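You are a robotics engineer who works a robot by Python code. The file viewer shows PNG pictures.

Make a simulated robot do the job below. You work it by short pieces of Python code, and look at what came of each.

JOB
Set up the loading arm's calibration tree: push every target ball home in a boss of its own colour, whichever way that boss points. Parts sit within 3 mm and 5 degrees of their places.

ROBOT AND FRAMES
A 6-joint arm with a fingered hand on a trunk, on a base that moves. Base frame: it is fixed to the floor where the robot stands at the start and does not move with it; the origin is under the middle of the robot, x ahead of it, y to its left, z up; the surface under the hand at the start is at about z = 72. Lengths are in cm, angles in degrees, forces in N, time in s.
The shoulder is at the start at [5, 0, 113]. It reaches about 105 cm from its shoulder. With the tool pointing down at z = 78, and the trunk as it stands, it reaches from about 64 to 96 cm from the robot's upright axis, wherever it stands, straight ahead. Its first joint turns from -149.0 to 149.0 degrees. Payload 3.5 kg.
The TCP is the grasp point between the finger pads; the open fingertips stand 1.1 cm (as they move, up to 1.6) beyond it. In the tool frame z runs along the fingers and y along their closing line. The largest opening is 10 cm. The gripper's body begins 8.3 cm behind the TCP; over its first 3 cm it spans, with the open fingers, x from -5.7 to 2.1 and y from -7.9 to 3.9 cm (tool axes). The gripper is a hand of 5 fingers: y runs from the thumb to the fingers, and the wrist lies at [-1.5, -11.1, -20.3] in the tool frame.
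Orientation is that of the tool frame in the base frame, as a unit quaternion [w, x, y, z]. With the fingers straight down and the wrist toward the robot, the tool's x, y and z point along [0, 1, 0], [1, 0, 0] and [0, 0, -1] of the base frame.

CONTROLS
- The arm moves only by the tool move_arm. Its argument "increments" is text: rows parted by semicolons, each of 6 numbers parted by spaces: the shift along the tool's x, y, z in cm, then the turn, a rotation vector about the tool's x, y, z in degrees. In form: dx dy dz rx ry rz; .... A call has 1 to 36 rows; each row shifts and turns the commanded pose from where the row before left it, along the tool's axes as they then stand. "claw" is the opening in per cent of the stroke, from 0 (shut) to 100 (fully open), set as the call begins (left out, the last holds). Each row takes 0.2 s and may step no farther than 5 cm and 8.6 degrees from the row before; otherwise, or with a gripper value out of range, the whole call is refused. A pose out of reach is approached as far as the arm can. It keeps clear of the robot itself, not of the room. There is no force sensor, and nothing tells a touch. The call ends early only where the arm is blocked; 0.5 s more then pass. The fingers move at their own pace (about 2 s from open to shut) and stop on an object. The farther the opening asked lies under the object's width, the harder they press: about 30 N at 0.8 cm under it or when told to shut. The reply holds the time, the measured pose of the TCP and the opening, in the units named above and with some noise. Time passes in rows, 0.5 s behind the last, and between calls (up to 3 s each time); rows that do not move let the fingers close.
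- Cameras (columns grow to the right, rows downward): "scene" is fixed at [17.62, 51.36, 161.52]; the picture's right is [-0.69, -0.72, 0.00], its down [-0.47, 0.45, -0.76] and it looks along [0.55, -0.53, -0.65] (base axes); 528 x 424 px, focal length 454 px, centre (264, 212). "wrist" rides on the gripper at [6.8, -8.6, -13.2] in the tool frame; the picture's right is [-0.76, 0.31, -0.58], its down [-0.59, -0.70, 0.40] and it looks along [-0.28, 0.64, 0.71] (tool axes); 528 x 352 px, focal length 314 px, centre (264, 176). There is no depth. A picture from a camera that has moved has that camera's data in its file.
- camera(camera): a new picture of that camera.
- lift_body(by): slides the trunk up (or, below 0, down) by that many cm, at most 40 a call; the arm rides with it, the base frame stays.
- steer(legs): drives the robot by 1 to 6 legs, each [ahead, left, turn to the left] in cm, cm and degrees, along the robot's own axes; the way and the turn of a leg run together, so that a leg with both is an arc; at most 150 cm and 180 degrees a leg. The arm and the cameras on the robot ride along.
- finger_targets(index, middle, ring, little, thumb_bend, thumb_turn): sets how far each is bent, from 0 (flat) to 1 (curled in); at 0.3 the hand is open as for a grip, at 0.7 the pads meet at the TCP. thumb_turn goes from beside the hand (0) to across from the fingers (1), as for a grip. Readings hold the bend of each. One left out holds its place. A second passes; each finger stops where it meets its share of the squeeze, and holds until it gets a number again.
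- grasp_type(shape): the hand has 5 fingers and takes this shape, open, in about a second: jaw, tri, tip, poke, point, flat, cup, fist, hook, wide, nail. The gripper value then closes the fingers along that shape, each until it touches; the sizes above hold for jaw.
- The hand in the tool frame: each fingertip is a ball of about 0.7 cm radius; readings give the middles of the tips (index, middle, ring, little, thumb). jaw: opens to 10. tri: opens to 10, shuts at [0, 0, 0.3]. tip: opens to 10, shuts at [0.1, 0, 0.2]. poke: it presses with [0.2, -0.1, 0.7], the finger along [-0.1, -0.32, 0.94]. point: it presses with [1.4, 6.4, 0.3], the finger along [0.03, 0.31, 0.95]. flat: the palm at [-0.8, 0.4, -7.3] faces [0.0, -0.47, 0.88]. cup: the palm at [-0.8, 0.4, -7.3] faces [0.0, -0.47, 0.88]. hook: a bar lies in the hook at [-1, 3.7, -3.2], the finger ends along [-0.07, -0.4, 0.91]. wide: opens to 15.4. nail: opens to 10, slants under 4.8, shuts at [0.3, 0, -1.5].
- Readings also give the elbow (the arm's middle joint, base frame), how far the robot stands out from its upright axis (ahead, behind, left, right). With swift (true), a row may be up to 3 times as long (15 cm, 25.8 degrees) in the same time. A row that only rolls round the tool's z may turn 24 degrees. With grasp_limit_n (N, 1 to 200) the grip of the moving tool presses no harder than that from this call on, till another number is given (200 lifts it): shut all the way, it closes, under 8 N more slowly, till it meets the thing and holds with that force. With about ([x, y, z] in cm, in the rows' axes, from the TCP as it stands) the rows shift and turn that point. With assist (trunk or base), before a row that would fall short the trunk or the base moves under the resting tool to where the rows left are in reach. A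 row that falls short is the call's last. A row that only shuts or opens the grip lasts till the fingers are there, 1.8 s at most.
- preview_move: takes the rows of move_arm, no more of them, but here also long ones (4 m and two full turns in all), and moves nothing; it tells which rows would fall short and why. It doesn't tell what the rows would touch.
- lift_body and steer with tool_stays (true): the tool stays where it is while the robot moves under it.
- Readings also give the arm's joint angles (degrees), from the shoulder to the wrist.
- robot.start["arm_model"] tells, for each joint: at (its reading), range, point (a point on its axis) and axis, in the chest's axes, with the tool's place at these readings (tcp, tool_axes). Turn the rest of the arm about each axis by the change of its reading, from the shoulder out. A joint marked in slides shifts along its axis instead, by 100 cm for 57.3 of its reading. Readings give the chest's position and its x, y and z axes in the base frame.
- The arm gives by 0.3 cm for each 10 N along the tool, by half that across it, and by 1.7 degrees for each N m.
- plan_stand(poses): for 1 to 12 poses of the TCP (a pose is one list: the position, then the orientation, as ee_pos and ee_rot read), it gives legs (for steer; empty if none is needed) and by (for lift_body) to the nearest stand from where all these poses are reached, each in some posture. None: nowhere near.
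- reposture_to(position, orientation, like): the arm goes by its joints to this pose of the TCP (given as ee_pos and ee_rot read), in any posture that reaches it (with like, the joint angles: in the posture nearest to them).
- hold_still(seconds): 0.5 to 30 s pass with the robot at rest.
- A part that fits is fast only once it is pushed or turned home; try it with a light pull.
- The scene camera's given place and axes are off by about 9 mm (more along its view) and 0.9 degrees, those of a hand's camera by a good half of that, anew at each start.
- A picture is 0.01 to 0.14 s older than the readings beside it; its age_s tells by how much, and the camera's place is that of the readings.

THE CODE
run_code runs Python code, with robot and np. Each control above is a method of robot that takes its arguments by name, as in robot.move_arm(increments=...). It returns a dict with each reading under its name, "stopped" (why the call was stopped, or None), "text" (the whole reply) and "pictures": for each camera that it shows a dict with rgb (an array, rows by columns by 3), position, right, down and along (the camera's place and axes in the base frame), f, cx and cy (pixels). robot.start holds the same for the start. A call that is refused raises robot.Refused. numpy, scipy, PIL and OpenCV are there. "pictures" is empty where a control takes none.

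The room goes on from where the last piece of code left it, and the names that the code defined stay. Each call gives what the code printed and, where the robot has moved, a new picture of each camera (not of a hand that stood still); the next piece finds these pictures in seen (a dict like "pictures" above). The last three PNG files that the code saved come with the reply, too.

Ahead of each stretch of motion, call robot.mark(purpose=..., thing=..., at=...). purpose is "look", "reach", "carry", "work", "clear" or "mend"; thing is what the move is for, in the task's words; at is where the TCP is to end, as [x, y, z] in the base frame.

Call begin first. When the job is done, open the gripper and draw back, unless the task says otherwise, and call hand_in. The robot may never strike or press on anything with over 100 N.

Request:
begin()

```text
The code runs in /workdir/runs/start0.
clock: 0.0
ee_pos: [65.48, -35.43, 126.07]
ee_rot: [-0.001, 0.707, 0.707, 0.0]
finger_gap: 9.99
shape: jaw
bend: [0.3, 0.3, 0.3, 0.3, 0.3, 0.98]
fingertips: [[0.59, 5.43, -0.02], [-1.06, 5.66, 0.4], [-2.77, 5.75, -0.03], [-4.31, 5.27, -2.13], [-0.02, -5.81, 0.29]]
joint angles: [36.8, 118.6, 0.0, 12.6, 21.2, -87.7, -31.8]
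elbow: [47.27, -31.09, 141.61]
trunk travel left (down, up): [-62.5, 8.5]
robot x, y, heading: [0.2, -0.38, -0.1]
stands out: [72.5, 31.0, 31.0, 42.0]
chest position: [0.05, 0.11, 112.96]
chest axes: [[1.0, 0.0, -0.0006], [0.0, 1.0, 0.0002], [0.0006, -0.0002, 1.0]]
at 0 s; pictures: scene, wrist
```

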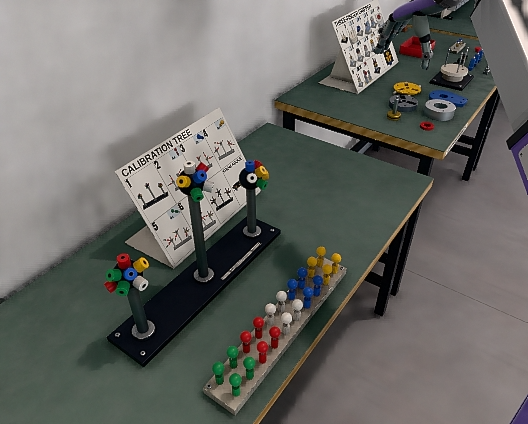

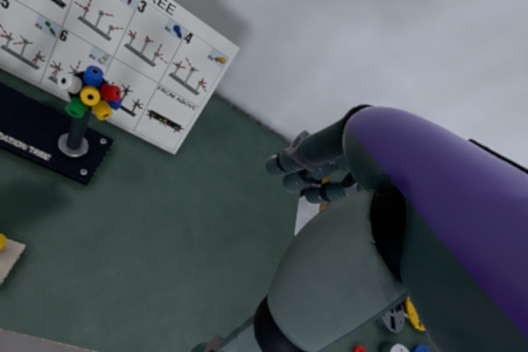

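```python
from PIL import Image
import cv2, json
S=robot.start
for k,v in S.items():
    if k!='pictures': print(k, v)
for c,p in S['pictures'].items():
    print(c,{k:v for k,v in p.items() if k!='rgb'})
im=Image.fromarray(S['pictures']['scene']['rgb'])
im.crop((90,90,370,424)).resize((1120,1336),Image.LANCZOS).save('a.png')
im=Image.fromarray(S['pictures']['wrist']['rgb'])
im.crop((0,0,264,200)).resize((1320,1000),Image.LANCZOS).save('b.png')
```

```text
stopped None
text clock: 0.0
ee_pos: [65.48, -35.43, 126.07]
ee_rot: [-0.001, 0.707, 0.707, 0.0]
finger_gap: 9.99
shape: jaw
bend: [0.3, 0.3, 0.3, 0.3, 0.3, 0.98]
fingertips: [[0.59, 5.43, -0.02], [-1.06, 5.66, 0.4], [-2.77, 5.75, -0.03], [-4.31, 5.27, -2.13], [-0.02, -5.81, 0.29]]
joint angles: [36.8, 118.6, 0.0, 12.6, 21.2, -87.7, -31.8]
elbow: [47.27, -31.09, 141.61]
trunk travel left (down, up): [-62.5, 8.5]
robot x, y, heading: [0.2, -0.38, -0.1]
stands out: [72.5, 31.0, 31.0, 42.0]
chest position: [0.05, 0.11, 112.96]
chest axes: [[1.0, 0.0, -0.0006], [0.0, 1.0, 0.0002], [0.0006, -0.0002, 1.0]]
clock 0.0
ee_pos [65.48, -35.43, 126.07]
ee_rot [-0.001, 0.707, 0.707, 0.0]
finger_gap 9.99
shape jaw
bend [0.3, 0.3, 0.3, 0.3, 0.3, 0.98]
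fingertips [[0.59, 5.43, -0.02], [-1.06, 5.66, 0.4], [-2.77, 5.75, -0.03], [-4.31, 5.27, -2.13], [-0.02, -5.81, 0.29]]
joint angles [36.8, 118.6, 0.0, 12.6, 21.2, -87.7, -31.8]
elbow [47.27, -31.09, 141.61]
trunk travel left (down, up) [-62.5, 8.5]
robot x, y, heading [0.2, -0.38, -0.1]
stands out [72.5, 31.0, 31.0, 42.0]
chest position [0.05, 0.11, 112.96]
chest axes [[1.0, 0.0, -0.0006], [0.0, 1.0, 0.0002], [0.0006, -0.0002, 1.0]]
arm_model {'at': [36.81, 118.6, 0.0, 12.61, 21.15, -87.66, -31.77], 'range': [[-147.0, 147.0], [38.0, 138.0], [0.0, 0.0], [0.0, 19.0], [-164.0, 164.0], [-115.0, 115.0], [-172.0, 172.0]], 'point': [[4.94, 0.02, -12.97], [4.93, 0.02, 0.03], [30.22, -18.91, 17.29], [47.1, -31.54, 28.8], [47.1, -31.54, 28.8], [54.12, -36.8, 33.59], [58.04, -36.8, 28.4]], 'axis': [[0.0006, -0.0002, -1.0], [-0.5991, -0.8006, -0.0002], [0.0, 0.0, 0.0], [0.7027, -0.5259, 0.4792], [0.7027, -0.5259, 0.4792], [-0.4203, -0.8503, -0.3169], [0.6024, -0.0003, -0.7982]], 'slides': [False, False, False, True, False, False, False], 'tcp': [65.26, -35.31, 13.3], 'tool_axes': [[0.0001, 1.0, -0.0003], [1.0, -0.0001, 0.0007], [0.0007, -0.0003, -1.0]]}
scene {'position': array([ 17.62,  51.36, 161.52]), 'right': array([-0.6948, -0.7192,  0.    ]), 'down': array([-0.4651,  0.4493, -0.7628]), 'along': array([ 0.5486, -0.53  , -0.6466]), 'f': 453.5, 'cx': 264.0, 'cy': 212.0, 'age_s': 0.073}
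wrist {'position': array([ 56.81, -28.63, 139.23]), 'right': array([ 0.3079, -0.7566,  0.5769]), 'down': array([-0.7024, -0.5897, -0.3985]), 'along': array([ 0.6418, -0.2825, -0.713 ]), 'f': 313.8, 'cx': 264.0, 'cy': 176.0, 'age_s': 0.021}
at 0 s; pictures: a.png, b.png
```

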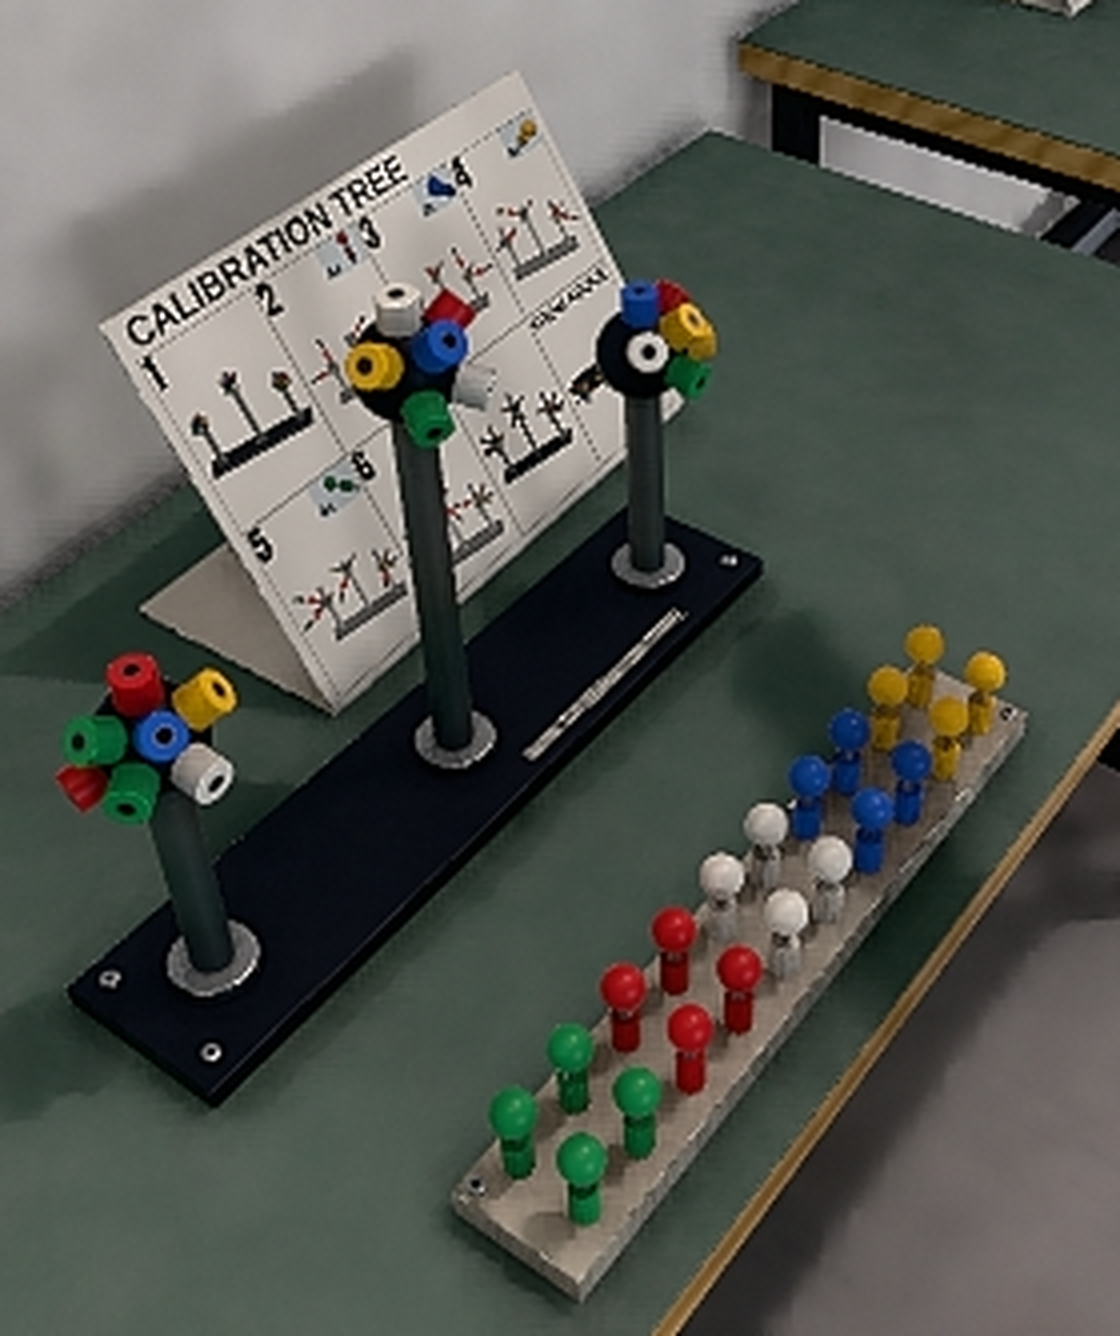

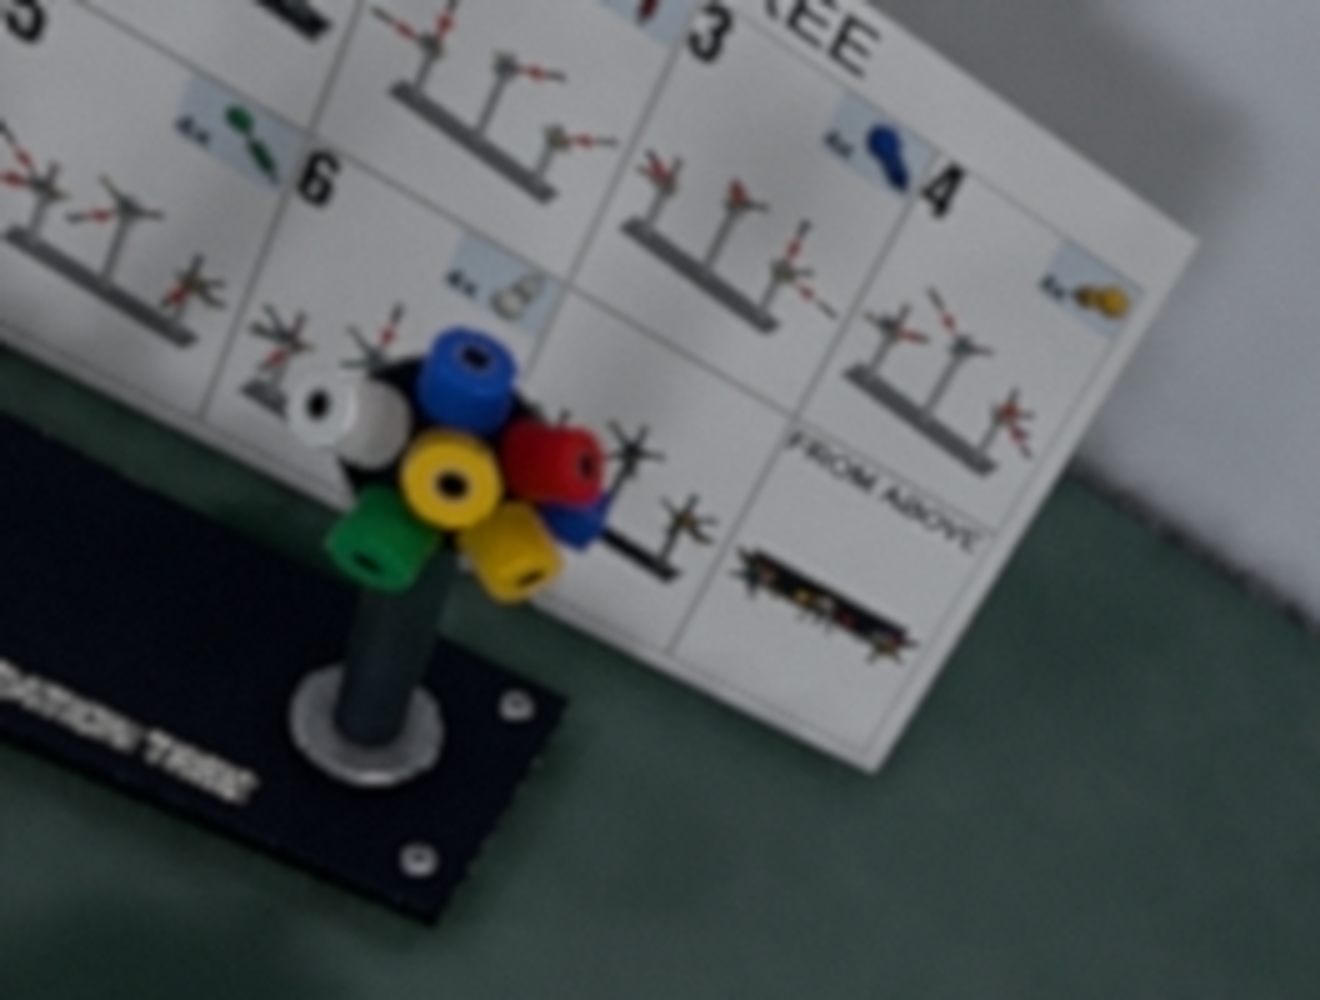

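```python
import time
def avg(cam,n=8):
    ps=[]
    for i in range(n):
        r=robot.camera(camera=cam)
        ps.append(r['pictures'][cam])
    p=dict(ps[-1]); p['rgb']=np.mean([q['rgb'].astype(float) for q in ps],0)
    for k in ('position','right','down','along'):
        p[k]=np.mean([q[k] for q in ps],0)
    p['r']=r
    return p
t=time.time()
sc0=avg('scene',12); print(time.time()-t)
w0=avg('wrist',8)
print(sc0['r']['text'])
def crop(p,box,s,name=None,gam=1.0):
    a=np.clip(p['rgb'] if isinstance(p,dict) else p,0,255)
    a=(255*(a/255.)**gam).astype(np.uint8)
    im=Image.fromarray(a).crop(box).resize(((box[2]-box[0])*s,(box[3]-box[1])*s),Image.BICUBIC)
    if name: im.save(name)
    return im
crop(sc0,(100,100,290,310),7,'a.png',0.8)
crop(sc0,(190,235,360,424),7,'b.png',0.8)
print(np.std(sc0['rgb']-S['pictures']['scene']['rgb']))
```

```text
4.511843919754028
taken
0.8741814503199878
at 0 s; pictures: a.png, b.png
```

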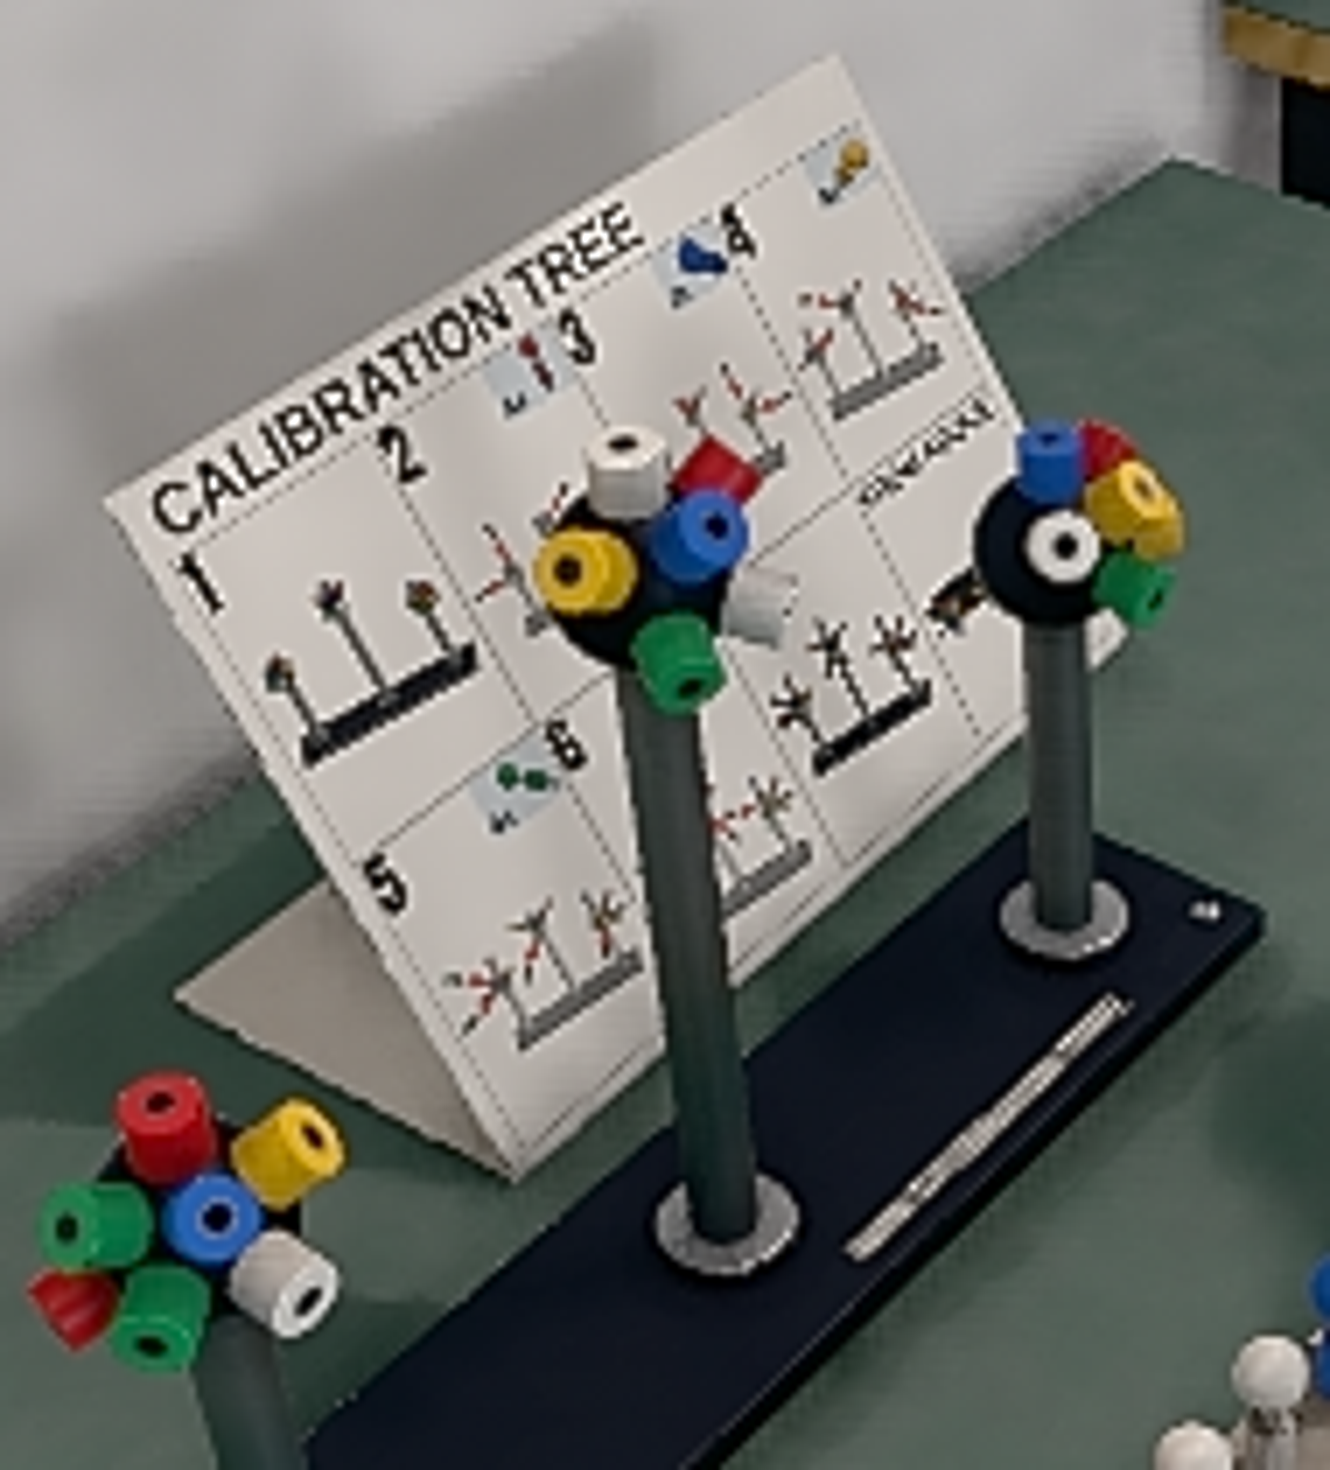

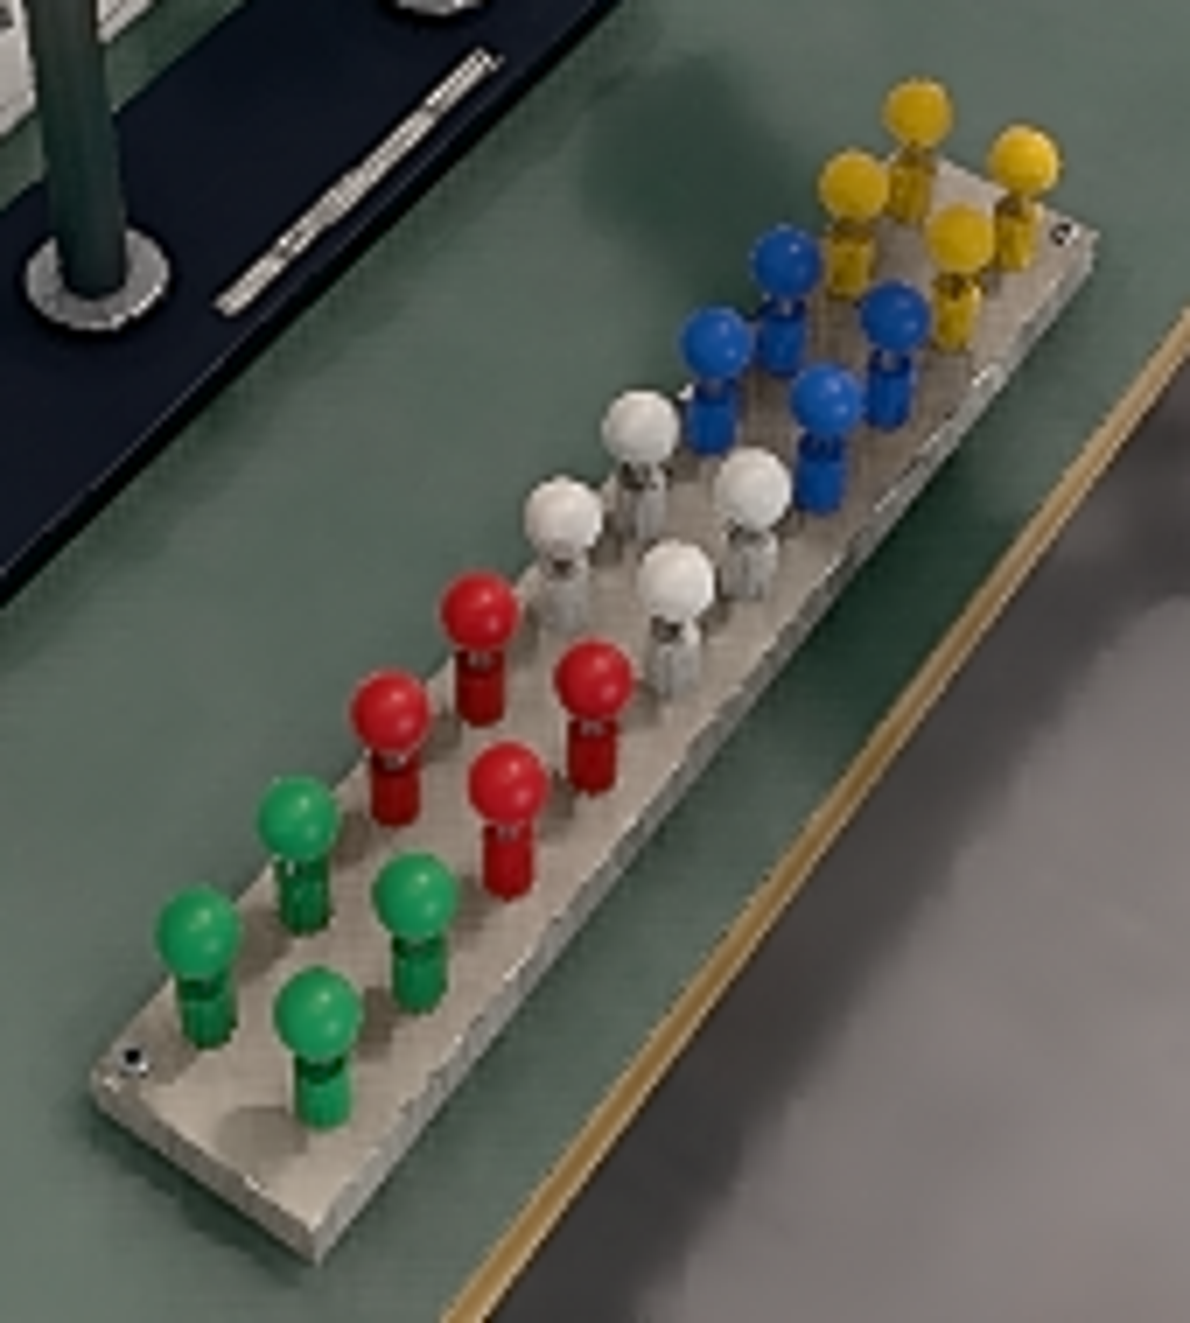

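```python
from scipy.spatial.transform import Rotation as Rot
from scipy.optimize import least_squares
np.set_printoptions(precision=2,suppress=True,linewidth=160)
def ray(p,u,v):
    d=p['right']*(u-p['cx'])/p['f']+p['down']*(v-p['cy'])/p['f']+p['along']
    return d/np.linalg.norm(d)
def proj(p,X):
    d=np.asarray(X,float)-p['position']
    z=d@p['along']
    return np.stack([p['cx']+p['f']*(d@p['right'])/z,p['cy']+p['f']*(d@p['down'])/z],-1)
def onz(p,u,v,z):
    d=ray(p,u,v); return p['position']+d*(z-p['position'][2])/d[2]
def tri(obs):
    A=np.zeros((3,3));b=np.zeros(3)
    for p,u,v in obs:
        d=ray(p,u,v);M=np.eye(3)-np.outer(d,d);A+=M;b+=M@p['position']
    X=np.linalg.solve(A,b)
    return X,[proj(p,X)-[u,v] for p,u,v in obs]
A=lambda x,y:(100+x/7,100+y/7)
B=lambda x,y:(190+x/7,235+y/7)
W=lambda x,y:(x/5,y/5)
print('screw',tri([(sc0,*A(1207,910)),(w0,*W(418,860))]))
print('yellow hole',tri([(sc0,*A(1145,488)),(w0,*W(452,484))]))
print('white hole',tri([(sc0,*A(1065,545)),(w0,*W(318,404))]))
print('green hole',tri([(sc0,*A(1155,600)),(w0,*W(368,561))]))
print('blue hole',tri([(sc0,*A(1048,437)),(w0,*W(475,357))]))
print('flange',tri([(sc0,*A(1063,918)),(w0,*W(366,722))]))
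print('card corner',tri([(sc0,*A(835,55)),(w0,*W(1197,240))]))
for n,(x,y) in dict(g1=(198,932),g2=(317,1012),g3=(297,818),y1=(917,113),y2=(1024,160)).items():
    print(n,onz(sc0,*B(x,y),80))
for x,y in [(315,1240),(92,1075),(1098,235)]: print(onz(sc0,*B(x,y),74))
for u,v in [(143,329),(204,274),(252,231)]: print(onz(sc0,u,v,74))
for u,v in [(255,423),(432,178),(268,123),(0,300)]: print('table',onz(sc0,u,v,72))
```

```text
screw (array([ 86.98, -18.44,  71.66]), [array([-1.6 , -1.23]), array([-1.11,  2.66])])
yellow hole (array([ 87.2 , -15.21,  94.67]), [array([-1.41, -1.55]), array([-1.54,  3.15])])
white hole (array([ 87.05, -11.07,  94.23]), [array([-1.35, -1.5 ]), array([-1.5 ,  3.04])])
green hole (array([ 85.67, -14.22,  90.83]), [array([-1.44, -1.43]), array([-1.43,  3.02])])
blue hole (array([ 90.37, -13.35,  96.29]), [array([-1.33, -1.65]), array([-1.59,  3.12])])
flange (array([ 90.45, -13.38,  72.25]), [array([-1.76, -1.51]), array([-1.33,  2.96])])
card corner (array([119.69, -27.42,  96.42]), [array([-1.54, -3.57]), array([-3.2 ,  4.22])])
g1 [58.73 24.21 80.  ]
g2 [54.56 23.4  80.  ]
g3 [59.55 19.8  80.  ]
y1 [ 65.81 -15.19  80.  ]
y2 [ 61.64 -16.13  80.  ]
[52.14 25.93 74.  ]
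[60.36 27.38 74.  ]
[ 60.53 -20.07  74.  ]
[81.33 28.3  74.  ]
[84.87  7.84 74.  ]
[ 88.24 -12.12  74.  ]
table [48.55 23.95 72.  ]
table [ 67.15 -74.72  72.  ]
table [131.79 -61.15  72.  ]
table [114.82  48.64  72.  ]
at 0 s; pictures: none, as the robot has not moved
```

```python
lib=r'''
import numpy as np, cv2, time, pickle
from PIL import Image, ImageDraw
from scipy.spatial.transform import Rotation as Rot, Slerp
from scipy.optimize import least_squares
def q2R(q): return Rot.from_quat([q[1],q[2],q[3],q[0]]).as_matrix()
def R2q(R):
    q=Rot.from_matrix(R).as_quat(); return [float(q[3]),float(q[0]),float(q[1]),float(q[2])]
def rv(v): return Rot.from_rotvec(v).as_matrix()
def unit(v): v=np.asarray(v,float); return v/np.linalg.norm(v,axis=-1,keepdims=True)
def ang(a,b): return np.degrees(np.arccos(np.clip(unit(a)@unit(b),-1,1)))
'''
open('lib0.py','w').write(lib); exec(lib)
AM=S['arm_model']
AT=np.array(AM['at']);PT=np.array(AM['point']);AX=np.array(AM['axis']);RG=np.array(AM['range'])
R0=Rot.from_matrix(np.array(AM['tool_axes']).T).as_matrix();T0=np.array(AM['tcp'])
def fk(q):
    R=np.eye(3);t=np.zeros(3)
    for i in range(7):
        if i==2: continue
        a=unit(AX[i]);d=np.radians(q[i]-AT[i])
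        if i==3: t=t+R@a*d*100
        else:
            Ri=rv(a*d); t=t+R@(PT[i]-Ri@PT[i]); R=R@Ri
    return R@T0+t,R@R0
print(fk(S['joint angles']))
print(fk([0,90,0,0,0,0,0]))
for i in range(5):
    r=robot.camera(camera='wrist'); p=r['pictures']['wrist']; print(list(r.keys()),p['position'],p['along'].tolist(),p['age_s'])
Rc=np.stack([w0['right'],w0['down'],w0['along']],1); Rt=q2R(S['ee_rot'])
print((Rt.T@Rc).round(4).tolist(), Rt.T@(w0['position']-S['ee_pos']))
r=robot.preview_move(increments='45 -3 25 0 0 0'); print(r)
```

```text
(array([ 65.25, -35.27,  13.29]), array([[-0.,  1.,  0.],
       [ 1.,  0.,  0.],
       [ 0.,  0., -1.]]))
(array([75.84,  1.52, -3.24]), array([[-0. ,  0.6,  0.8],
       [ 1. ,  0. , -0. ],
       [-0. ,  0.8, -0.6]]))
['stopped', 'text', 'taken', 'pictures'] [ 56.81 -28.63 139.23] [0.6418, -0.2825, -0.713] 0.021
['stopped', 'text', 'taken', 'pictures'] [ 56.81 -28.63 139.23] [0.6418, -0.2825, -0.713] 0.021
['stopped', 'text', 'taken', 'pictures'] [ 56.81 -28.63 139.23] [0.6418, -0.2825, -0.713] 0.021
['stopped', 'text', 'taken', 'pictures'] [ 56.81 -28.63 139.23] [0.6418, -0.2825, -0.713] 0.021
['stopped', 'text', 'taken', 'pictures'] [ 56.81 -28.63 139.23] [0.6418, -0.2825, -0.713] 0.021
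[[-0.7558, -0.5903, -0.2835], [0.3071, -0.7018, 0.6428], [-0.5784, 0.3987, 0.7117]] [  6.82  -8.69 -13.14]
{'stopped': None, 'text': 'would fall short: row 1 (row 1: joint 3 at its end (1 is at the shoulder); short by 5.9 cm and 0.0 degrees; the last pose is in reach with the trunk moved by -5.0 cm; with assist the robot looks for a place from which the rows are in reach)\nfingertips at the last pose, as now bent (base frame): [[67.8, 10.3, 101.2], [68.0, 8.6, 100.8], [68.0, 6.9, 101.2], [67.6, 5.4, 103.3], [56.5, 9.7, 100.9]]', 'would fall short': 'row 1 (row 1: joint 3 at its end (1 is at the shoulder); short by 5.9 cm and 0.0 degrees; the last pose is in reach with the trunk moved by -5.0 cm; with assist the robot looks for a place from which the rows are in reach)', 'fingertips at the last pose, as now bent (base frame)': [[67.8, 10.3, 101.2], [68.0, 8.6, 100.8], [68.0, 6.9, 101.2], [67.6, 5.4, 103.3], [56.5, 9.7, 100.9]], 'pictures': {}}
at 0 s; pictures: scene, wrist
```

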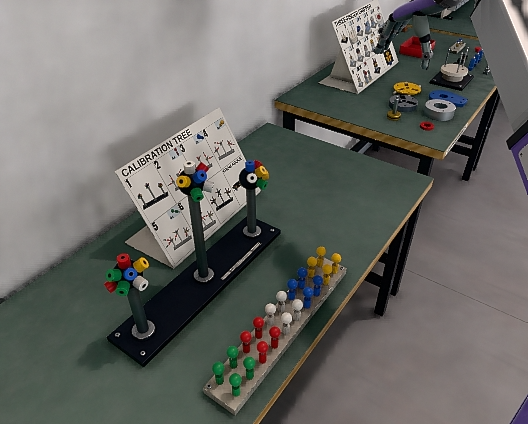

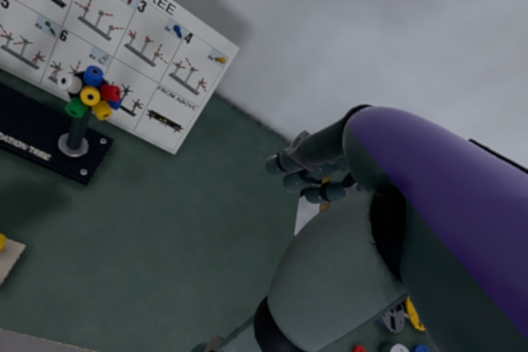

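```python
crop(sc0,(98,245,158,305),16,'a.png',0.6)
crop(sc0,(165,150,285,210),12,'b.png',0.6)
fl={'L':(143,329),'M':A(727,1222),'R':A(1063,918)}
hc={'L':A(197,1213),'M':A(628,577),'R':A(1053,545)}
H0={}
for k in fl:
    F=onz(sc0,*fl[k],73.5)
    d=ray(sc0,*hc[k]); t=(F[:2]-sc0['position'][:2])@d[:2]/(d[:2]@d[:2]); H0[k]=sc0['position']+t*d
    print(k,F,H0[k],t, t/453.5)
holes={'L':dict(r1=(160,1103),y=(313,1137),g1=(66,1227),b=(216,1216),w=(308,1299),g2=(151,1345),r2=(50,1325)),
 'M':dict(w1=(622,443),r=(738,458),b=(715,526),y=(568,570),g=(689,686),w2=(790,612)),
 'R':dict(b1=(1048,437),r=(1115,437),y1=(1145,488),w=(1065,545),g=(1155,600),y2=(1172,530))}
for k in holes:
    for n,xy in holes[k].items():
        d=ray(sc0,*A(*xy)); o=sc0['position']-H0[k]; b=d@o; disc=b*b-(o@o-4.3**2)
        X=o+d*(-b-np.sqrt(max(disc,0))); nn=unit(X)
        print(k,n,nn,'az',round(np.degrees(np.arctan2(-nn[1],-nn[0]))),'el',round(np.degrees(np.arcsin(nn[2]))),round(disc,1))
```

```text
L [81.7  28.17 73.5 ] [81.62 27.95 92.38] 97.07934987989064 0.21406692366017782
M [85.12  7.74 73.5 ] [ 85.39   8.17 103.13] 99.34281063079521 0.21905801682645032
R [ 88.62 -12.41  73.5 ] [ 88.65 -12.38  92.28] 117.90931823011955 0.2599984966485547
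L r1 [0.09 0.   1.  ] az -180 el 85 7.1
L y [-0.42 -0.74  0.52] az 60 el 31 3.4
L g1 [0.   0.85 0.52] az -90 el 31 5.5
L b [-0.73  0.15  0.67] az -12 el 42 18.2
L w [-0.94 -0.22 -0.27] az 13 el -16 2.0
L g2 [-0.62  0.76 -0.2 ] az -51 el -12 3.1
L r2 [ 0.04  0.97 -0.22] az -92 el -13 -6.7
M w1 [ 0.19 -0.22  0.96] az 132 el 73 1.6
M r [-0.12 -0.82  0.55] az 82 el 34 -6.5
M b [-0.69 -0.32  0.65] az 25 el 40 8.9
M y [-0.36  0.7   0.61] az -63 el 38 15.1
M g [-0.91  0.2  -0.37] az -12 el -22 3.8
M w2 [-0.7  -0.67 -0.24] az 44 el -14 -7.2
R b1 [ 0.16 -0.12  0.98] az 144 el 78 2.7
R r [ 0.   -0.7   0.71] az 90 el 46 -2.6
R y1 [-0.56 -0.56  0.61] az 45 el 38 2.5
R w [-0.67  0.46  0.58] az -35 el 36 18.3
R g [-0.86 -0.39 -0.33] az 25 el -19 0.1
R y2 [-0.64 -0.76  0.11] az 50 el 6 -1.2
at 0 s; pictures: a.png, b.png
```

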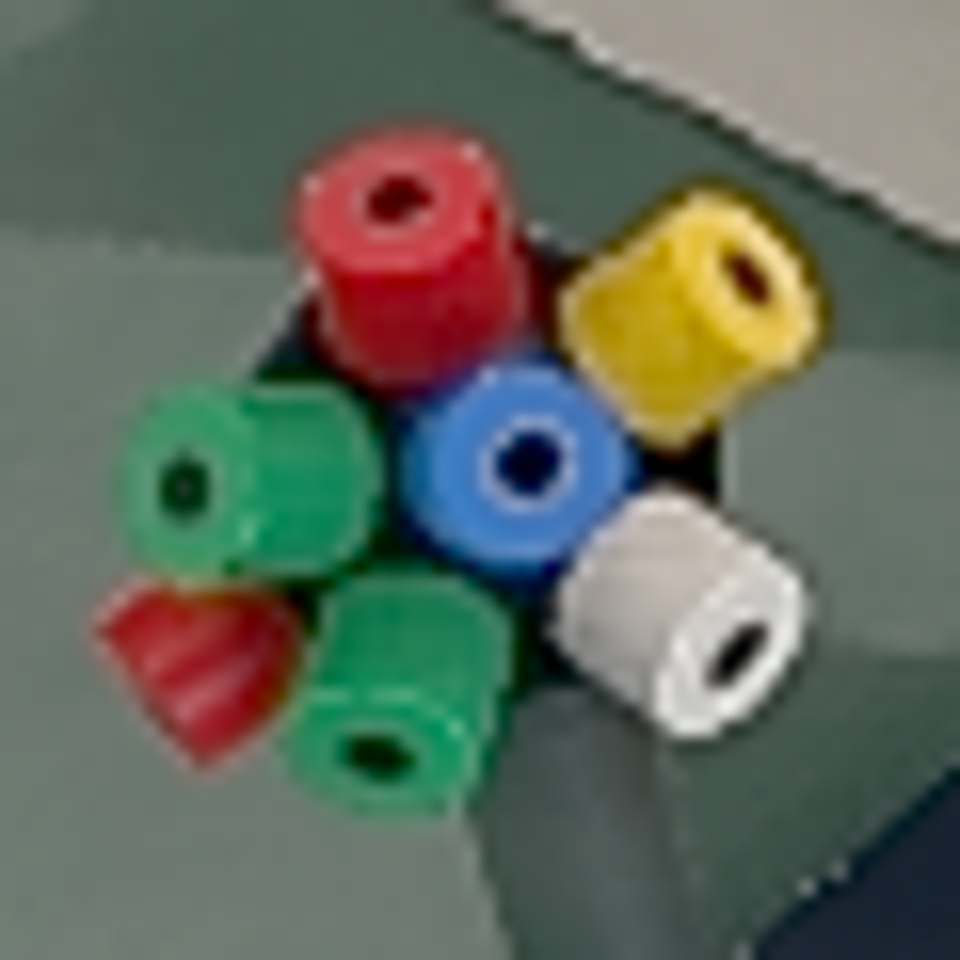

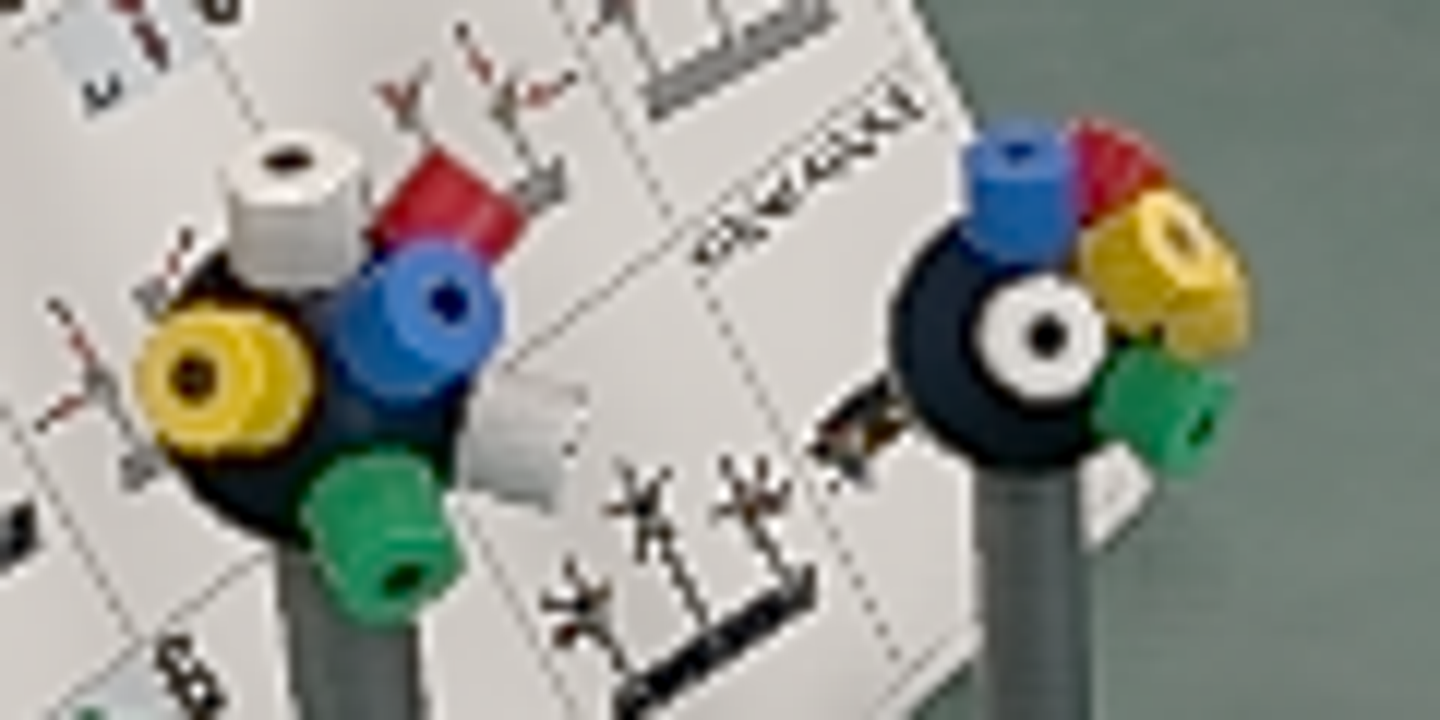

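```python
lib=r'''
SH=np.array([4.94,0.02,0.03]); WT=np.array([-1.49,-11.14,-20.29])
RZ0=fk([0,90,0,0,0,0,0])[1]
def Rx(a): a=np.radians(a);c,s=np.cos(a),np.sin(a);return np.array([[1,0,0],[0,c,-s],[0,s,c]])
def Ry(a): a=np.radians(a);c,s=np.cos(a),np.sin(a);return np.array([[c,0,s],[0,1,0],[-s,0,c]])
def Rz(a): a=np.radians(a);c,s=np.cos(a),np.sin(a);return np.array([[c,-s,0],[s,c,0],[0,0,1]])
# q6 = [yaw,pitch,slide,roll,bend,roll2]; stand = (x,y,z,heading) of the chest
LO=np.array([-147,38,0,-164,-115,-172.]);HI=np.array([147,138,19,164,115,172.])
def FK(q,st):
    Ra=Rz(st[3])@Rz(-q[0])@Ry(90-q[1])
    W=np.array(st[:3])+Rz(st[3])@SH+Ra[:,0]*(48.0+q[2]*100/57.296)
    R=Ra@Rx(q[3])@Ry(-q[4])@Rx(q[5])@RZ0
    return W-R@WT,R
def IK(p,R,st,br=-1):
    d=Rz(-st[3])@(p+R@WT-np.array(st[:3]))-SH
    L=np.linalg.norm(d); q0=-np.degrees(np.arctan2(d[1],d[0])); q1=90+np.degrees(np.arcsin(d[2]/L))
    M=(Rz(st[3])@Rz(-q0)@Ry(90-q1)).T@R@RZ0.T
    b=np.degrees(np.arccos(np.clip(M[0,0],-1,1)))*(-br)   # Ry angle
    s=np.sign(b) if b!=0 else 1
    q3=np.degrees(np.arctan2(s*M[1,0],-s*M[2,0])); q5=np.degrees(np.arctan2(s*M[0,1],s*M[0,2]))
    return np.array([q0,q1,(L-48)*0.57296,q3,-b,q5])
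def margin(q):
    m=np.minimum(q-LO,HI-q); m[2]*=100/57.3; return m
'''
open('lib1.py','w').write(lib); exec(lib)
st=np.array([0.05,0.11,112.96,0.])
q=np.array(S['joint angles'])[[0,1,3,4,5,6]]
print(FK(q,st)); print(IK(np.array(S['ee_pos']),q2R(S['ee_rot']),st),q)
CAMT=np.array([6.8,-8.6,-13.2]); CAMR=Rot.from_matrix(Rt.T@Rc).as_matrix()
def camof(p,R):
    Rc=R@CAMR
    return dict(position=p+R@CAMT,right=Rc[:,0],down=Rc[:,1],along=Rc[:,2],f=313.8,cx=264.,cy=176.)
def toolR(yaw,pitch,roll=0):
    # tool down, pitched forward, yawed to the left, then rolled about own z
    return Rz(yaw)@Ry(-pitch)@np.array([[0,1,0],[1,0,0],[0,0,-1.]])@Rz(roll)
rack={'g':[57,22,80],'r':[58.5,13,80],'w':[60,4,80],'b':[61.5,-5,80],'y':[63,-14,80]}
for cam,yaw,pit in [((72,-33,113),38,25),((60,-12,115),8,35),((58,14,112),-2,30),((54,22,108),0,25)]:
    R=toolR(yaw,pit); p=np.array(cam)-R@CAMT
    c=camof(p,R)
    print(p,IK(p,R,st),{k:proj(c,H0[k]).round() for k in H0},{k:proj(c,rack[k]).round() for k in rack})
```

```text
(array([ 65.35, -35.17, 126.21]), array([[-0.,  1.,  0.],
       [ 1.,  0.,  0.],
       [ 0.,  0., -1.]]))
[ 36.9  118.4   12.72  21.19 -87.64 -31.86] [ 36.8 118.6  12.6  21.2 -87.7 -31.8]
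[ 86.72 -30.13 104.67] [ 32.29  93.82  18.64  59.53 -74.58 -76.99] {'L': array([-122., -109.]), 'M': array([  5., -94.]), 'R': array([ 77., 154.])} {'g': array([-862., -189.]), 'r': array([-857.,  -88.]), 'w': array([-850.,   37.]), 'b': array([-842.,  194.]), 'y': array([-832.,  397.])}
[ 75.42 -16.7  109.12] [ 22.94  96.67   3.87  50.54 -39.28 -53.75] {'L': array([-445.,  -54.]), 'M': array([-28.,  36.]), 'R': array([132., 266.])} {'g': array([29794., -2731.]), 'r': array([-5469.,  1561.]), 'w': array([-1888.,  1125.]), 'b': array([-850.,  999.]), 'y': array([-356.,  939.])}
[ 71.8    6.71 104.87] [ -7.02  94.69  -0.29 -17.27 -29.09  18.76] {'L': array([-75., 114.]), 'M': array([234., 152.]), 'R': array([305., 294.])} {'g': array([-1141.,  1120.]), 'r': array([-358.,  872.]), 'w': array([-30., 768.]), 'b': array([150., 712.]), 'y': array([263., 676.])}
[67.37 15.2  99.67] [-17.26  90.45  -1.28 -28.78 -32.95  33.06] {'L': array([113., 108.]), 'M': array([342., 145.]), 'R': array([379., 274.])} {'g': array([-172.,  584.]), 'r': array([ 54., 576.]), 'w': array([196., 571.]), 'b': array([294., 567.]), 'y': array([365., 565.])}
at 0 s; pictures: none, as the robot has not moved
```

```python
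def dirv(az,el): az,el=np.radians([az,el]); return np.array([-np.cos(az)*np.cos(el),-np.sin(az)*np.cos(el),np.sin(el)])
def lookpose(cam,targets,st,q0):
    def res(q):
        p,R=FK(q,st);c=camof(p,R)
        r=list((c['position']-cam)/3)
        for X,uv,w in targets: r+=list((proj(c,X)-uv)/w)
        r+=list((q-q0)[3:]/60)
        for h in H0.values(): r.append(max(0,15-np.linalg.norm(p-h))*2)
        return r
    s=least_squares(res,np.clip(q0,LO+1.1,HI-1.1),bounds=(LO+1,HI-1)); return s.x
q0=q.copy(); LP=[]
for cam,tg in [(H0['R']+32*dirv(52,36),[(H0['R'],(150,230),20),(H0['M'],(90,70),40)]),
               (np.array([60,-10,116]),[(H0['R'],(190,260),30),(H0['M'],(90,90),30)]),
               (np.array([57,22,113]),[(H0['L'],(90,190),30),(H0['M'],(260,70),30)])]:
    q0=lookpose(cam,tg,st,q0); p,R=FK(q0,st); c=camof(p,R); LP.append(q0)
    print(q0,p,'z',R[:,2],'cam',c['position'],{k:(proj(c,H0[k]).round(),round(np.linalg.norm(H0[k]-c['position']))) for k in H0})
```

```text
[ 32.45  90.76  18.    70.57 -83.09 -73.61] [ 83.62 -25.22 103.8 ] z [ 0.26  0.52 -0.82] cam [ 69.74 -31.83 111.41] {'L': (array([-22.,  59.]), 64), 'M': (array([76., 45.]), 44), 'R': (array([154., 236.]), 33)}
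[ 21.62  98.53   4.45  48.72 -50.64 -52.8 ] [ 74.38 -12.65 108.9 ] z [ 0.45  0.17 -0.88] cam [ 59.15 -10.47 116.51] {'L': (array([-152.,   26.]), 51), 'M': (array([87., 77.]), 35), 'R': (array([199., 276.]), 38)}
[-16.78  96.15   1.   -22.24 -51.14  63.05] [ 68.74  15.76 101.97] z [ 0.31  0.3  -0.9 ] cam [ 60.38  21.76 115.7 ] {'L': (array([ 70., 185.]), 32), 'M': (array([298.,  71.]), 31), 'R': (array([393., 141.]), 50)}
at 0 s; pictures: none, as the robot has not moved
```

```python
lib=r'''
class St: pass
G=St(); G.log=[]; G.views=[]
def upd(r):
    G.r=r
    G.pm=np.array(r['ee_pos'],float); G.Rm=q2R(r['ee_rot']); G.q=np.array(r['joint angles'])[[0,1,3,4,5,6]]
    ca=np.array(r['chest axes']); G.st=np.array(list(r['chest position'])+[np.degrees(np.arctan2(ca[0][1],ca[0][0]))])
    G.tips=np.array(r['fingertips']); G.log.append({k:v for k,v in r.items() if k not in('pictures','text')})
def rotdeg(Ra,Rb): return np.degrees(np.linalg.norm(Rot.from_matrix(Ra.T@Rb).as_rotvec()))
def line(p0,R0,p1,R1,v=20.,n=None):
    n=n or int(max(4,np.linalg.norm(p1-p0)/0.25,rotdeg(R0,R1)/1))
    w=Rot.from_matrix(R0.T@R1).as_rotvec()
    return [(p0+(p1-p0)*s,R0@rv(w*s),v) for s in np.linspace(0,1,n+1)[1:]]
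def jline(q0,q1,st,v=22.,n=80):
    return [FK(q0+(q1-q0)*s,st)+(v,) for s in np.linspace(0,1,n+1)[1:]]
def timing(path,p0,R0,wmax=40.,acc=45.):
    P=np.array([p0]+[a[0] for a in path]); Rs=Rot.from_matrix(np.array([R0]+[a[1] for a in path])); V=np.array([a[2] for a in path])
    dl=np.linalg.norm(np.diff(P,axis=0),axis=1); da=np.degrees((Rs[:-1].inv()*Rs[1:]).magnitude())
    ds=np.maximum(np.maximum(dl,da*23/wmax),1e-6)
    vm=np.minimum(23,V*ds/np.maximum(dl,1e-6))
    v=np.r_[0,np.minimum(vm[:-1],vm[1:]),0]
    for i in range(len(ds)): v[i+1]=min(v[i+1],np.sqrt(v[i]**2+2*acc*ds[i]))
    for i in range(len(ds))[::-1]: v[i]=min(v[i],np.sqrt(v[i+1]**2+2*acc*ds[i]))
    T=np.r_[0,np.cumsum(2*ds/np.maximum(v[:-1]+v[1:],1e-3))]
    n=max(1,int(np.ceil(T[-1]/0.2))); ts=np.linspace(0,T[-1],n+1)[1:]; ts[-1]=T[-1]
    Pn=np.stack([np.interp(ts,T,P[:,i]) for i in range(3)],1); Rn=Slerp(T,Rs)(ts).as_matrix()
    return list(zip(Pn,Rn))
def rows_of(poses,p,R):
    out=[]
    for p1,R1 in poses:
        d=np.round(R.T@(p1-p),3); w=np.round(np.degrees(Rot.from_matrix(R.T@R1).as_rotvec()),3)
        out.append(' '.join('%.3f'%x for x in np.r_[d,w])); p=p+R@d; R=R@rv(np.radians(w))
    return out,p,R
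def send(poses,claw=None,**kw):
    n=int(np.ceil(len(poses)/36)); 
    for i in range(n):
        part=poses[i*36:(i+1)*36]
        rows,p,R=rows_of(part,G.pc,G.Rc)
        a=dict(increments='; '.join(rows),**kw)
        if claw is not None and i==0: a['claw']=claw
        r=robot.move_arm(**a); G.pc,G.Rc=p,R; upd(r)
        print('rows',len(rows),'t',r['clock'],'pos',G.pm,'err(tool)',G.Rc.T@(G.pm-G.pc),'rot',np.degrees(Rot.from_matrix(G.Rc.T@G.Rm).as_rotvec()),'gap',r['finger_gap'],'q',G.q,'STOP' if r['stopped'] else '',r['stopped'] or '')
        if r['stopped']: print(r['text']); break
    return r
def go(path,claw=None,**kw): return send(timing(path,G.pc,G.Rc),claw,**kw)
def snap(tag,cams=('wrist','scene'),n=3):
    v=dict(tag=tag,pm=G.pm.copy(),Rm=G.Rm.copy(),pc=G.pc.copy(),Rc=G.Rc.copy(),tips=G.tips.copy(),q=G.q.copy(),st=G.st.copy(),gap=G.r['finger_gap'])
    for c in cams:
        p=avg(c,n); p.pop('r'); p['rgb']=p['rgb'].astype(np.float32); v[c]=p
    G.views.append(v); return v
def mark(purpose,thing,at): robot.mark(purpose=purpose,thing=thing,at=[round(float(x),1) for x in at])
'''
open('lib2.py','w').write(lib); exec(lib)
upd(S); G.pc=G.pm.copy(); G.Rc=toolR(0,0)
v=snap('start')
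p1,R1=FK(LP[0],st)
path=line(G.pc,G.Rc,p1,R1)
print(np.min([margin(IK(a[0],a[1],st)) for a in path],0))
rows,_,_=rows_of(timing(path,G.pc,G.Rc),G.pc,G.Rc)
print(robot.preview_move(increments='; '.join(rows))['text'])
mark('look','bosses of the right hub',p1)
r=go(path)
print(r['text'])
v=snap('look0'); w=v['wrist']
print(G.Rm.T@(w['position']-G.pm), r['pictures']['wrist']['position'], w['position'])
crop(w,(0,0,264,352),4,'a.png',0.7)
```

```text
[110.11  19.8    1.75  93.43  27.64  98.39]
every row is in reach
fingertips at the last pose, as now bent (base frame): [[86.8, -21.9, 107.0], [88.2, -22.7, 106.4], [89.3, -24.1, 106.4], [89.5, -26.4, 107.6], [79.7, -27.9, 100.6]]
rows 10 t 3.1 pos [ 83.52 -25.   104.01] err(tool) [ 0.27  0.15 -0.09] rot [-0.19 -0.   -0.11] gap 9.99 q [ 32.3  91.   17.8  70.6 -83.1 -73.4]  
clock: 3.1
ee_pos: [83.52, -25.0, 104.01]
ee_rot: [0.013, 0.388, 0.87, 0.305]
finger_gap: 9.99
shape: jaw
bend: [0.3, 0.3, 0.3, 0.3, 0.3, 0.98]
fingertips: [[0.59, 5.43, -0.02], [-1.06, 5.66, 0.4], [-2.77, 5.75, -0.03], [-4.31, 5.27, -2.13], [-0.02, -5.81, 0.29]]
joint angles: [32.3, 91.0, 0.0, 17.8, 70.6, -83.1, -73.4]
elbow: [63.53, -36.89, 113.99]
joints allow a turn about the tool's z of: [150.0, 0.0]
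trunk travel left (down, up): [-62.5, 8.5]
robot x, y, heading: [0.2, -0.38, -0.1]
stands out: [90.7, 31.0, 31.0, 48.4]
chest position: [0.09, 0.1, 112.96]
chest axes: [[1.0, 0.0, -0.001], [0.0, 1.0, 0.0002], [0.001, -0.0002, 1.0]]
Traceback (most recent call last):
  File "code8", line 66, in <module>
    print(G.Rm.T@(w['position']-G.pm), r['pictures']['wrist']['position'], w['position'])
                                       ~~~~~~~~~~~~~^^^^^^^^^
KeyError: 'wrist'
at 3 s; pictures: scene, wrist
```

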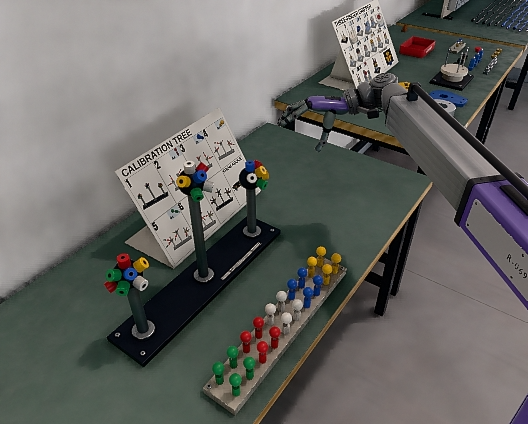

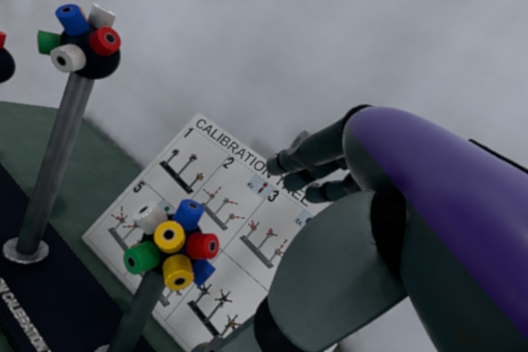

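```python
w=v['wrist']
print(G.Rm.T@(w['position']-G.pm), w['position'], G.pc+G.Rc@CAMT)
Rc_=np.stack([w['right'],w['down'],w['along']],1)
print(np.degrees(Rot.from_matrix((G.Rm@CAMR).T@Rc_).as_rotvec()),np.degrees(Rot.from_matrix((G.Rc@CAMR).T@Rc_).as_rotvec()))
print(FK(G.q,G.st)[0])
crop(w,(110,185,235,305),9,'a.png',0.7)
crop(v['scene'],(260,50,528,250),5,'b.png',0.8)
crop(w,(20,0,140,100),9,'c.png',0.7)
```

```text
[  6.7   -8.43 -13.23] [ 69.79 -31.64 111.65] [ 69.74 -31.83 111.41]
[-0.24 -0.14  0.12] [-0.03 -0.07  0.09]
[ 83.46 -24.84 104.15]
at 3 s; pictures: a.png, b.png, c.png
```

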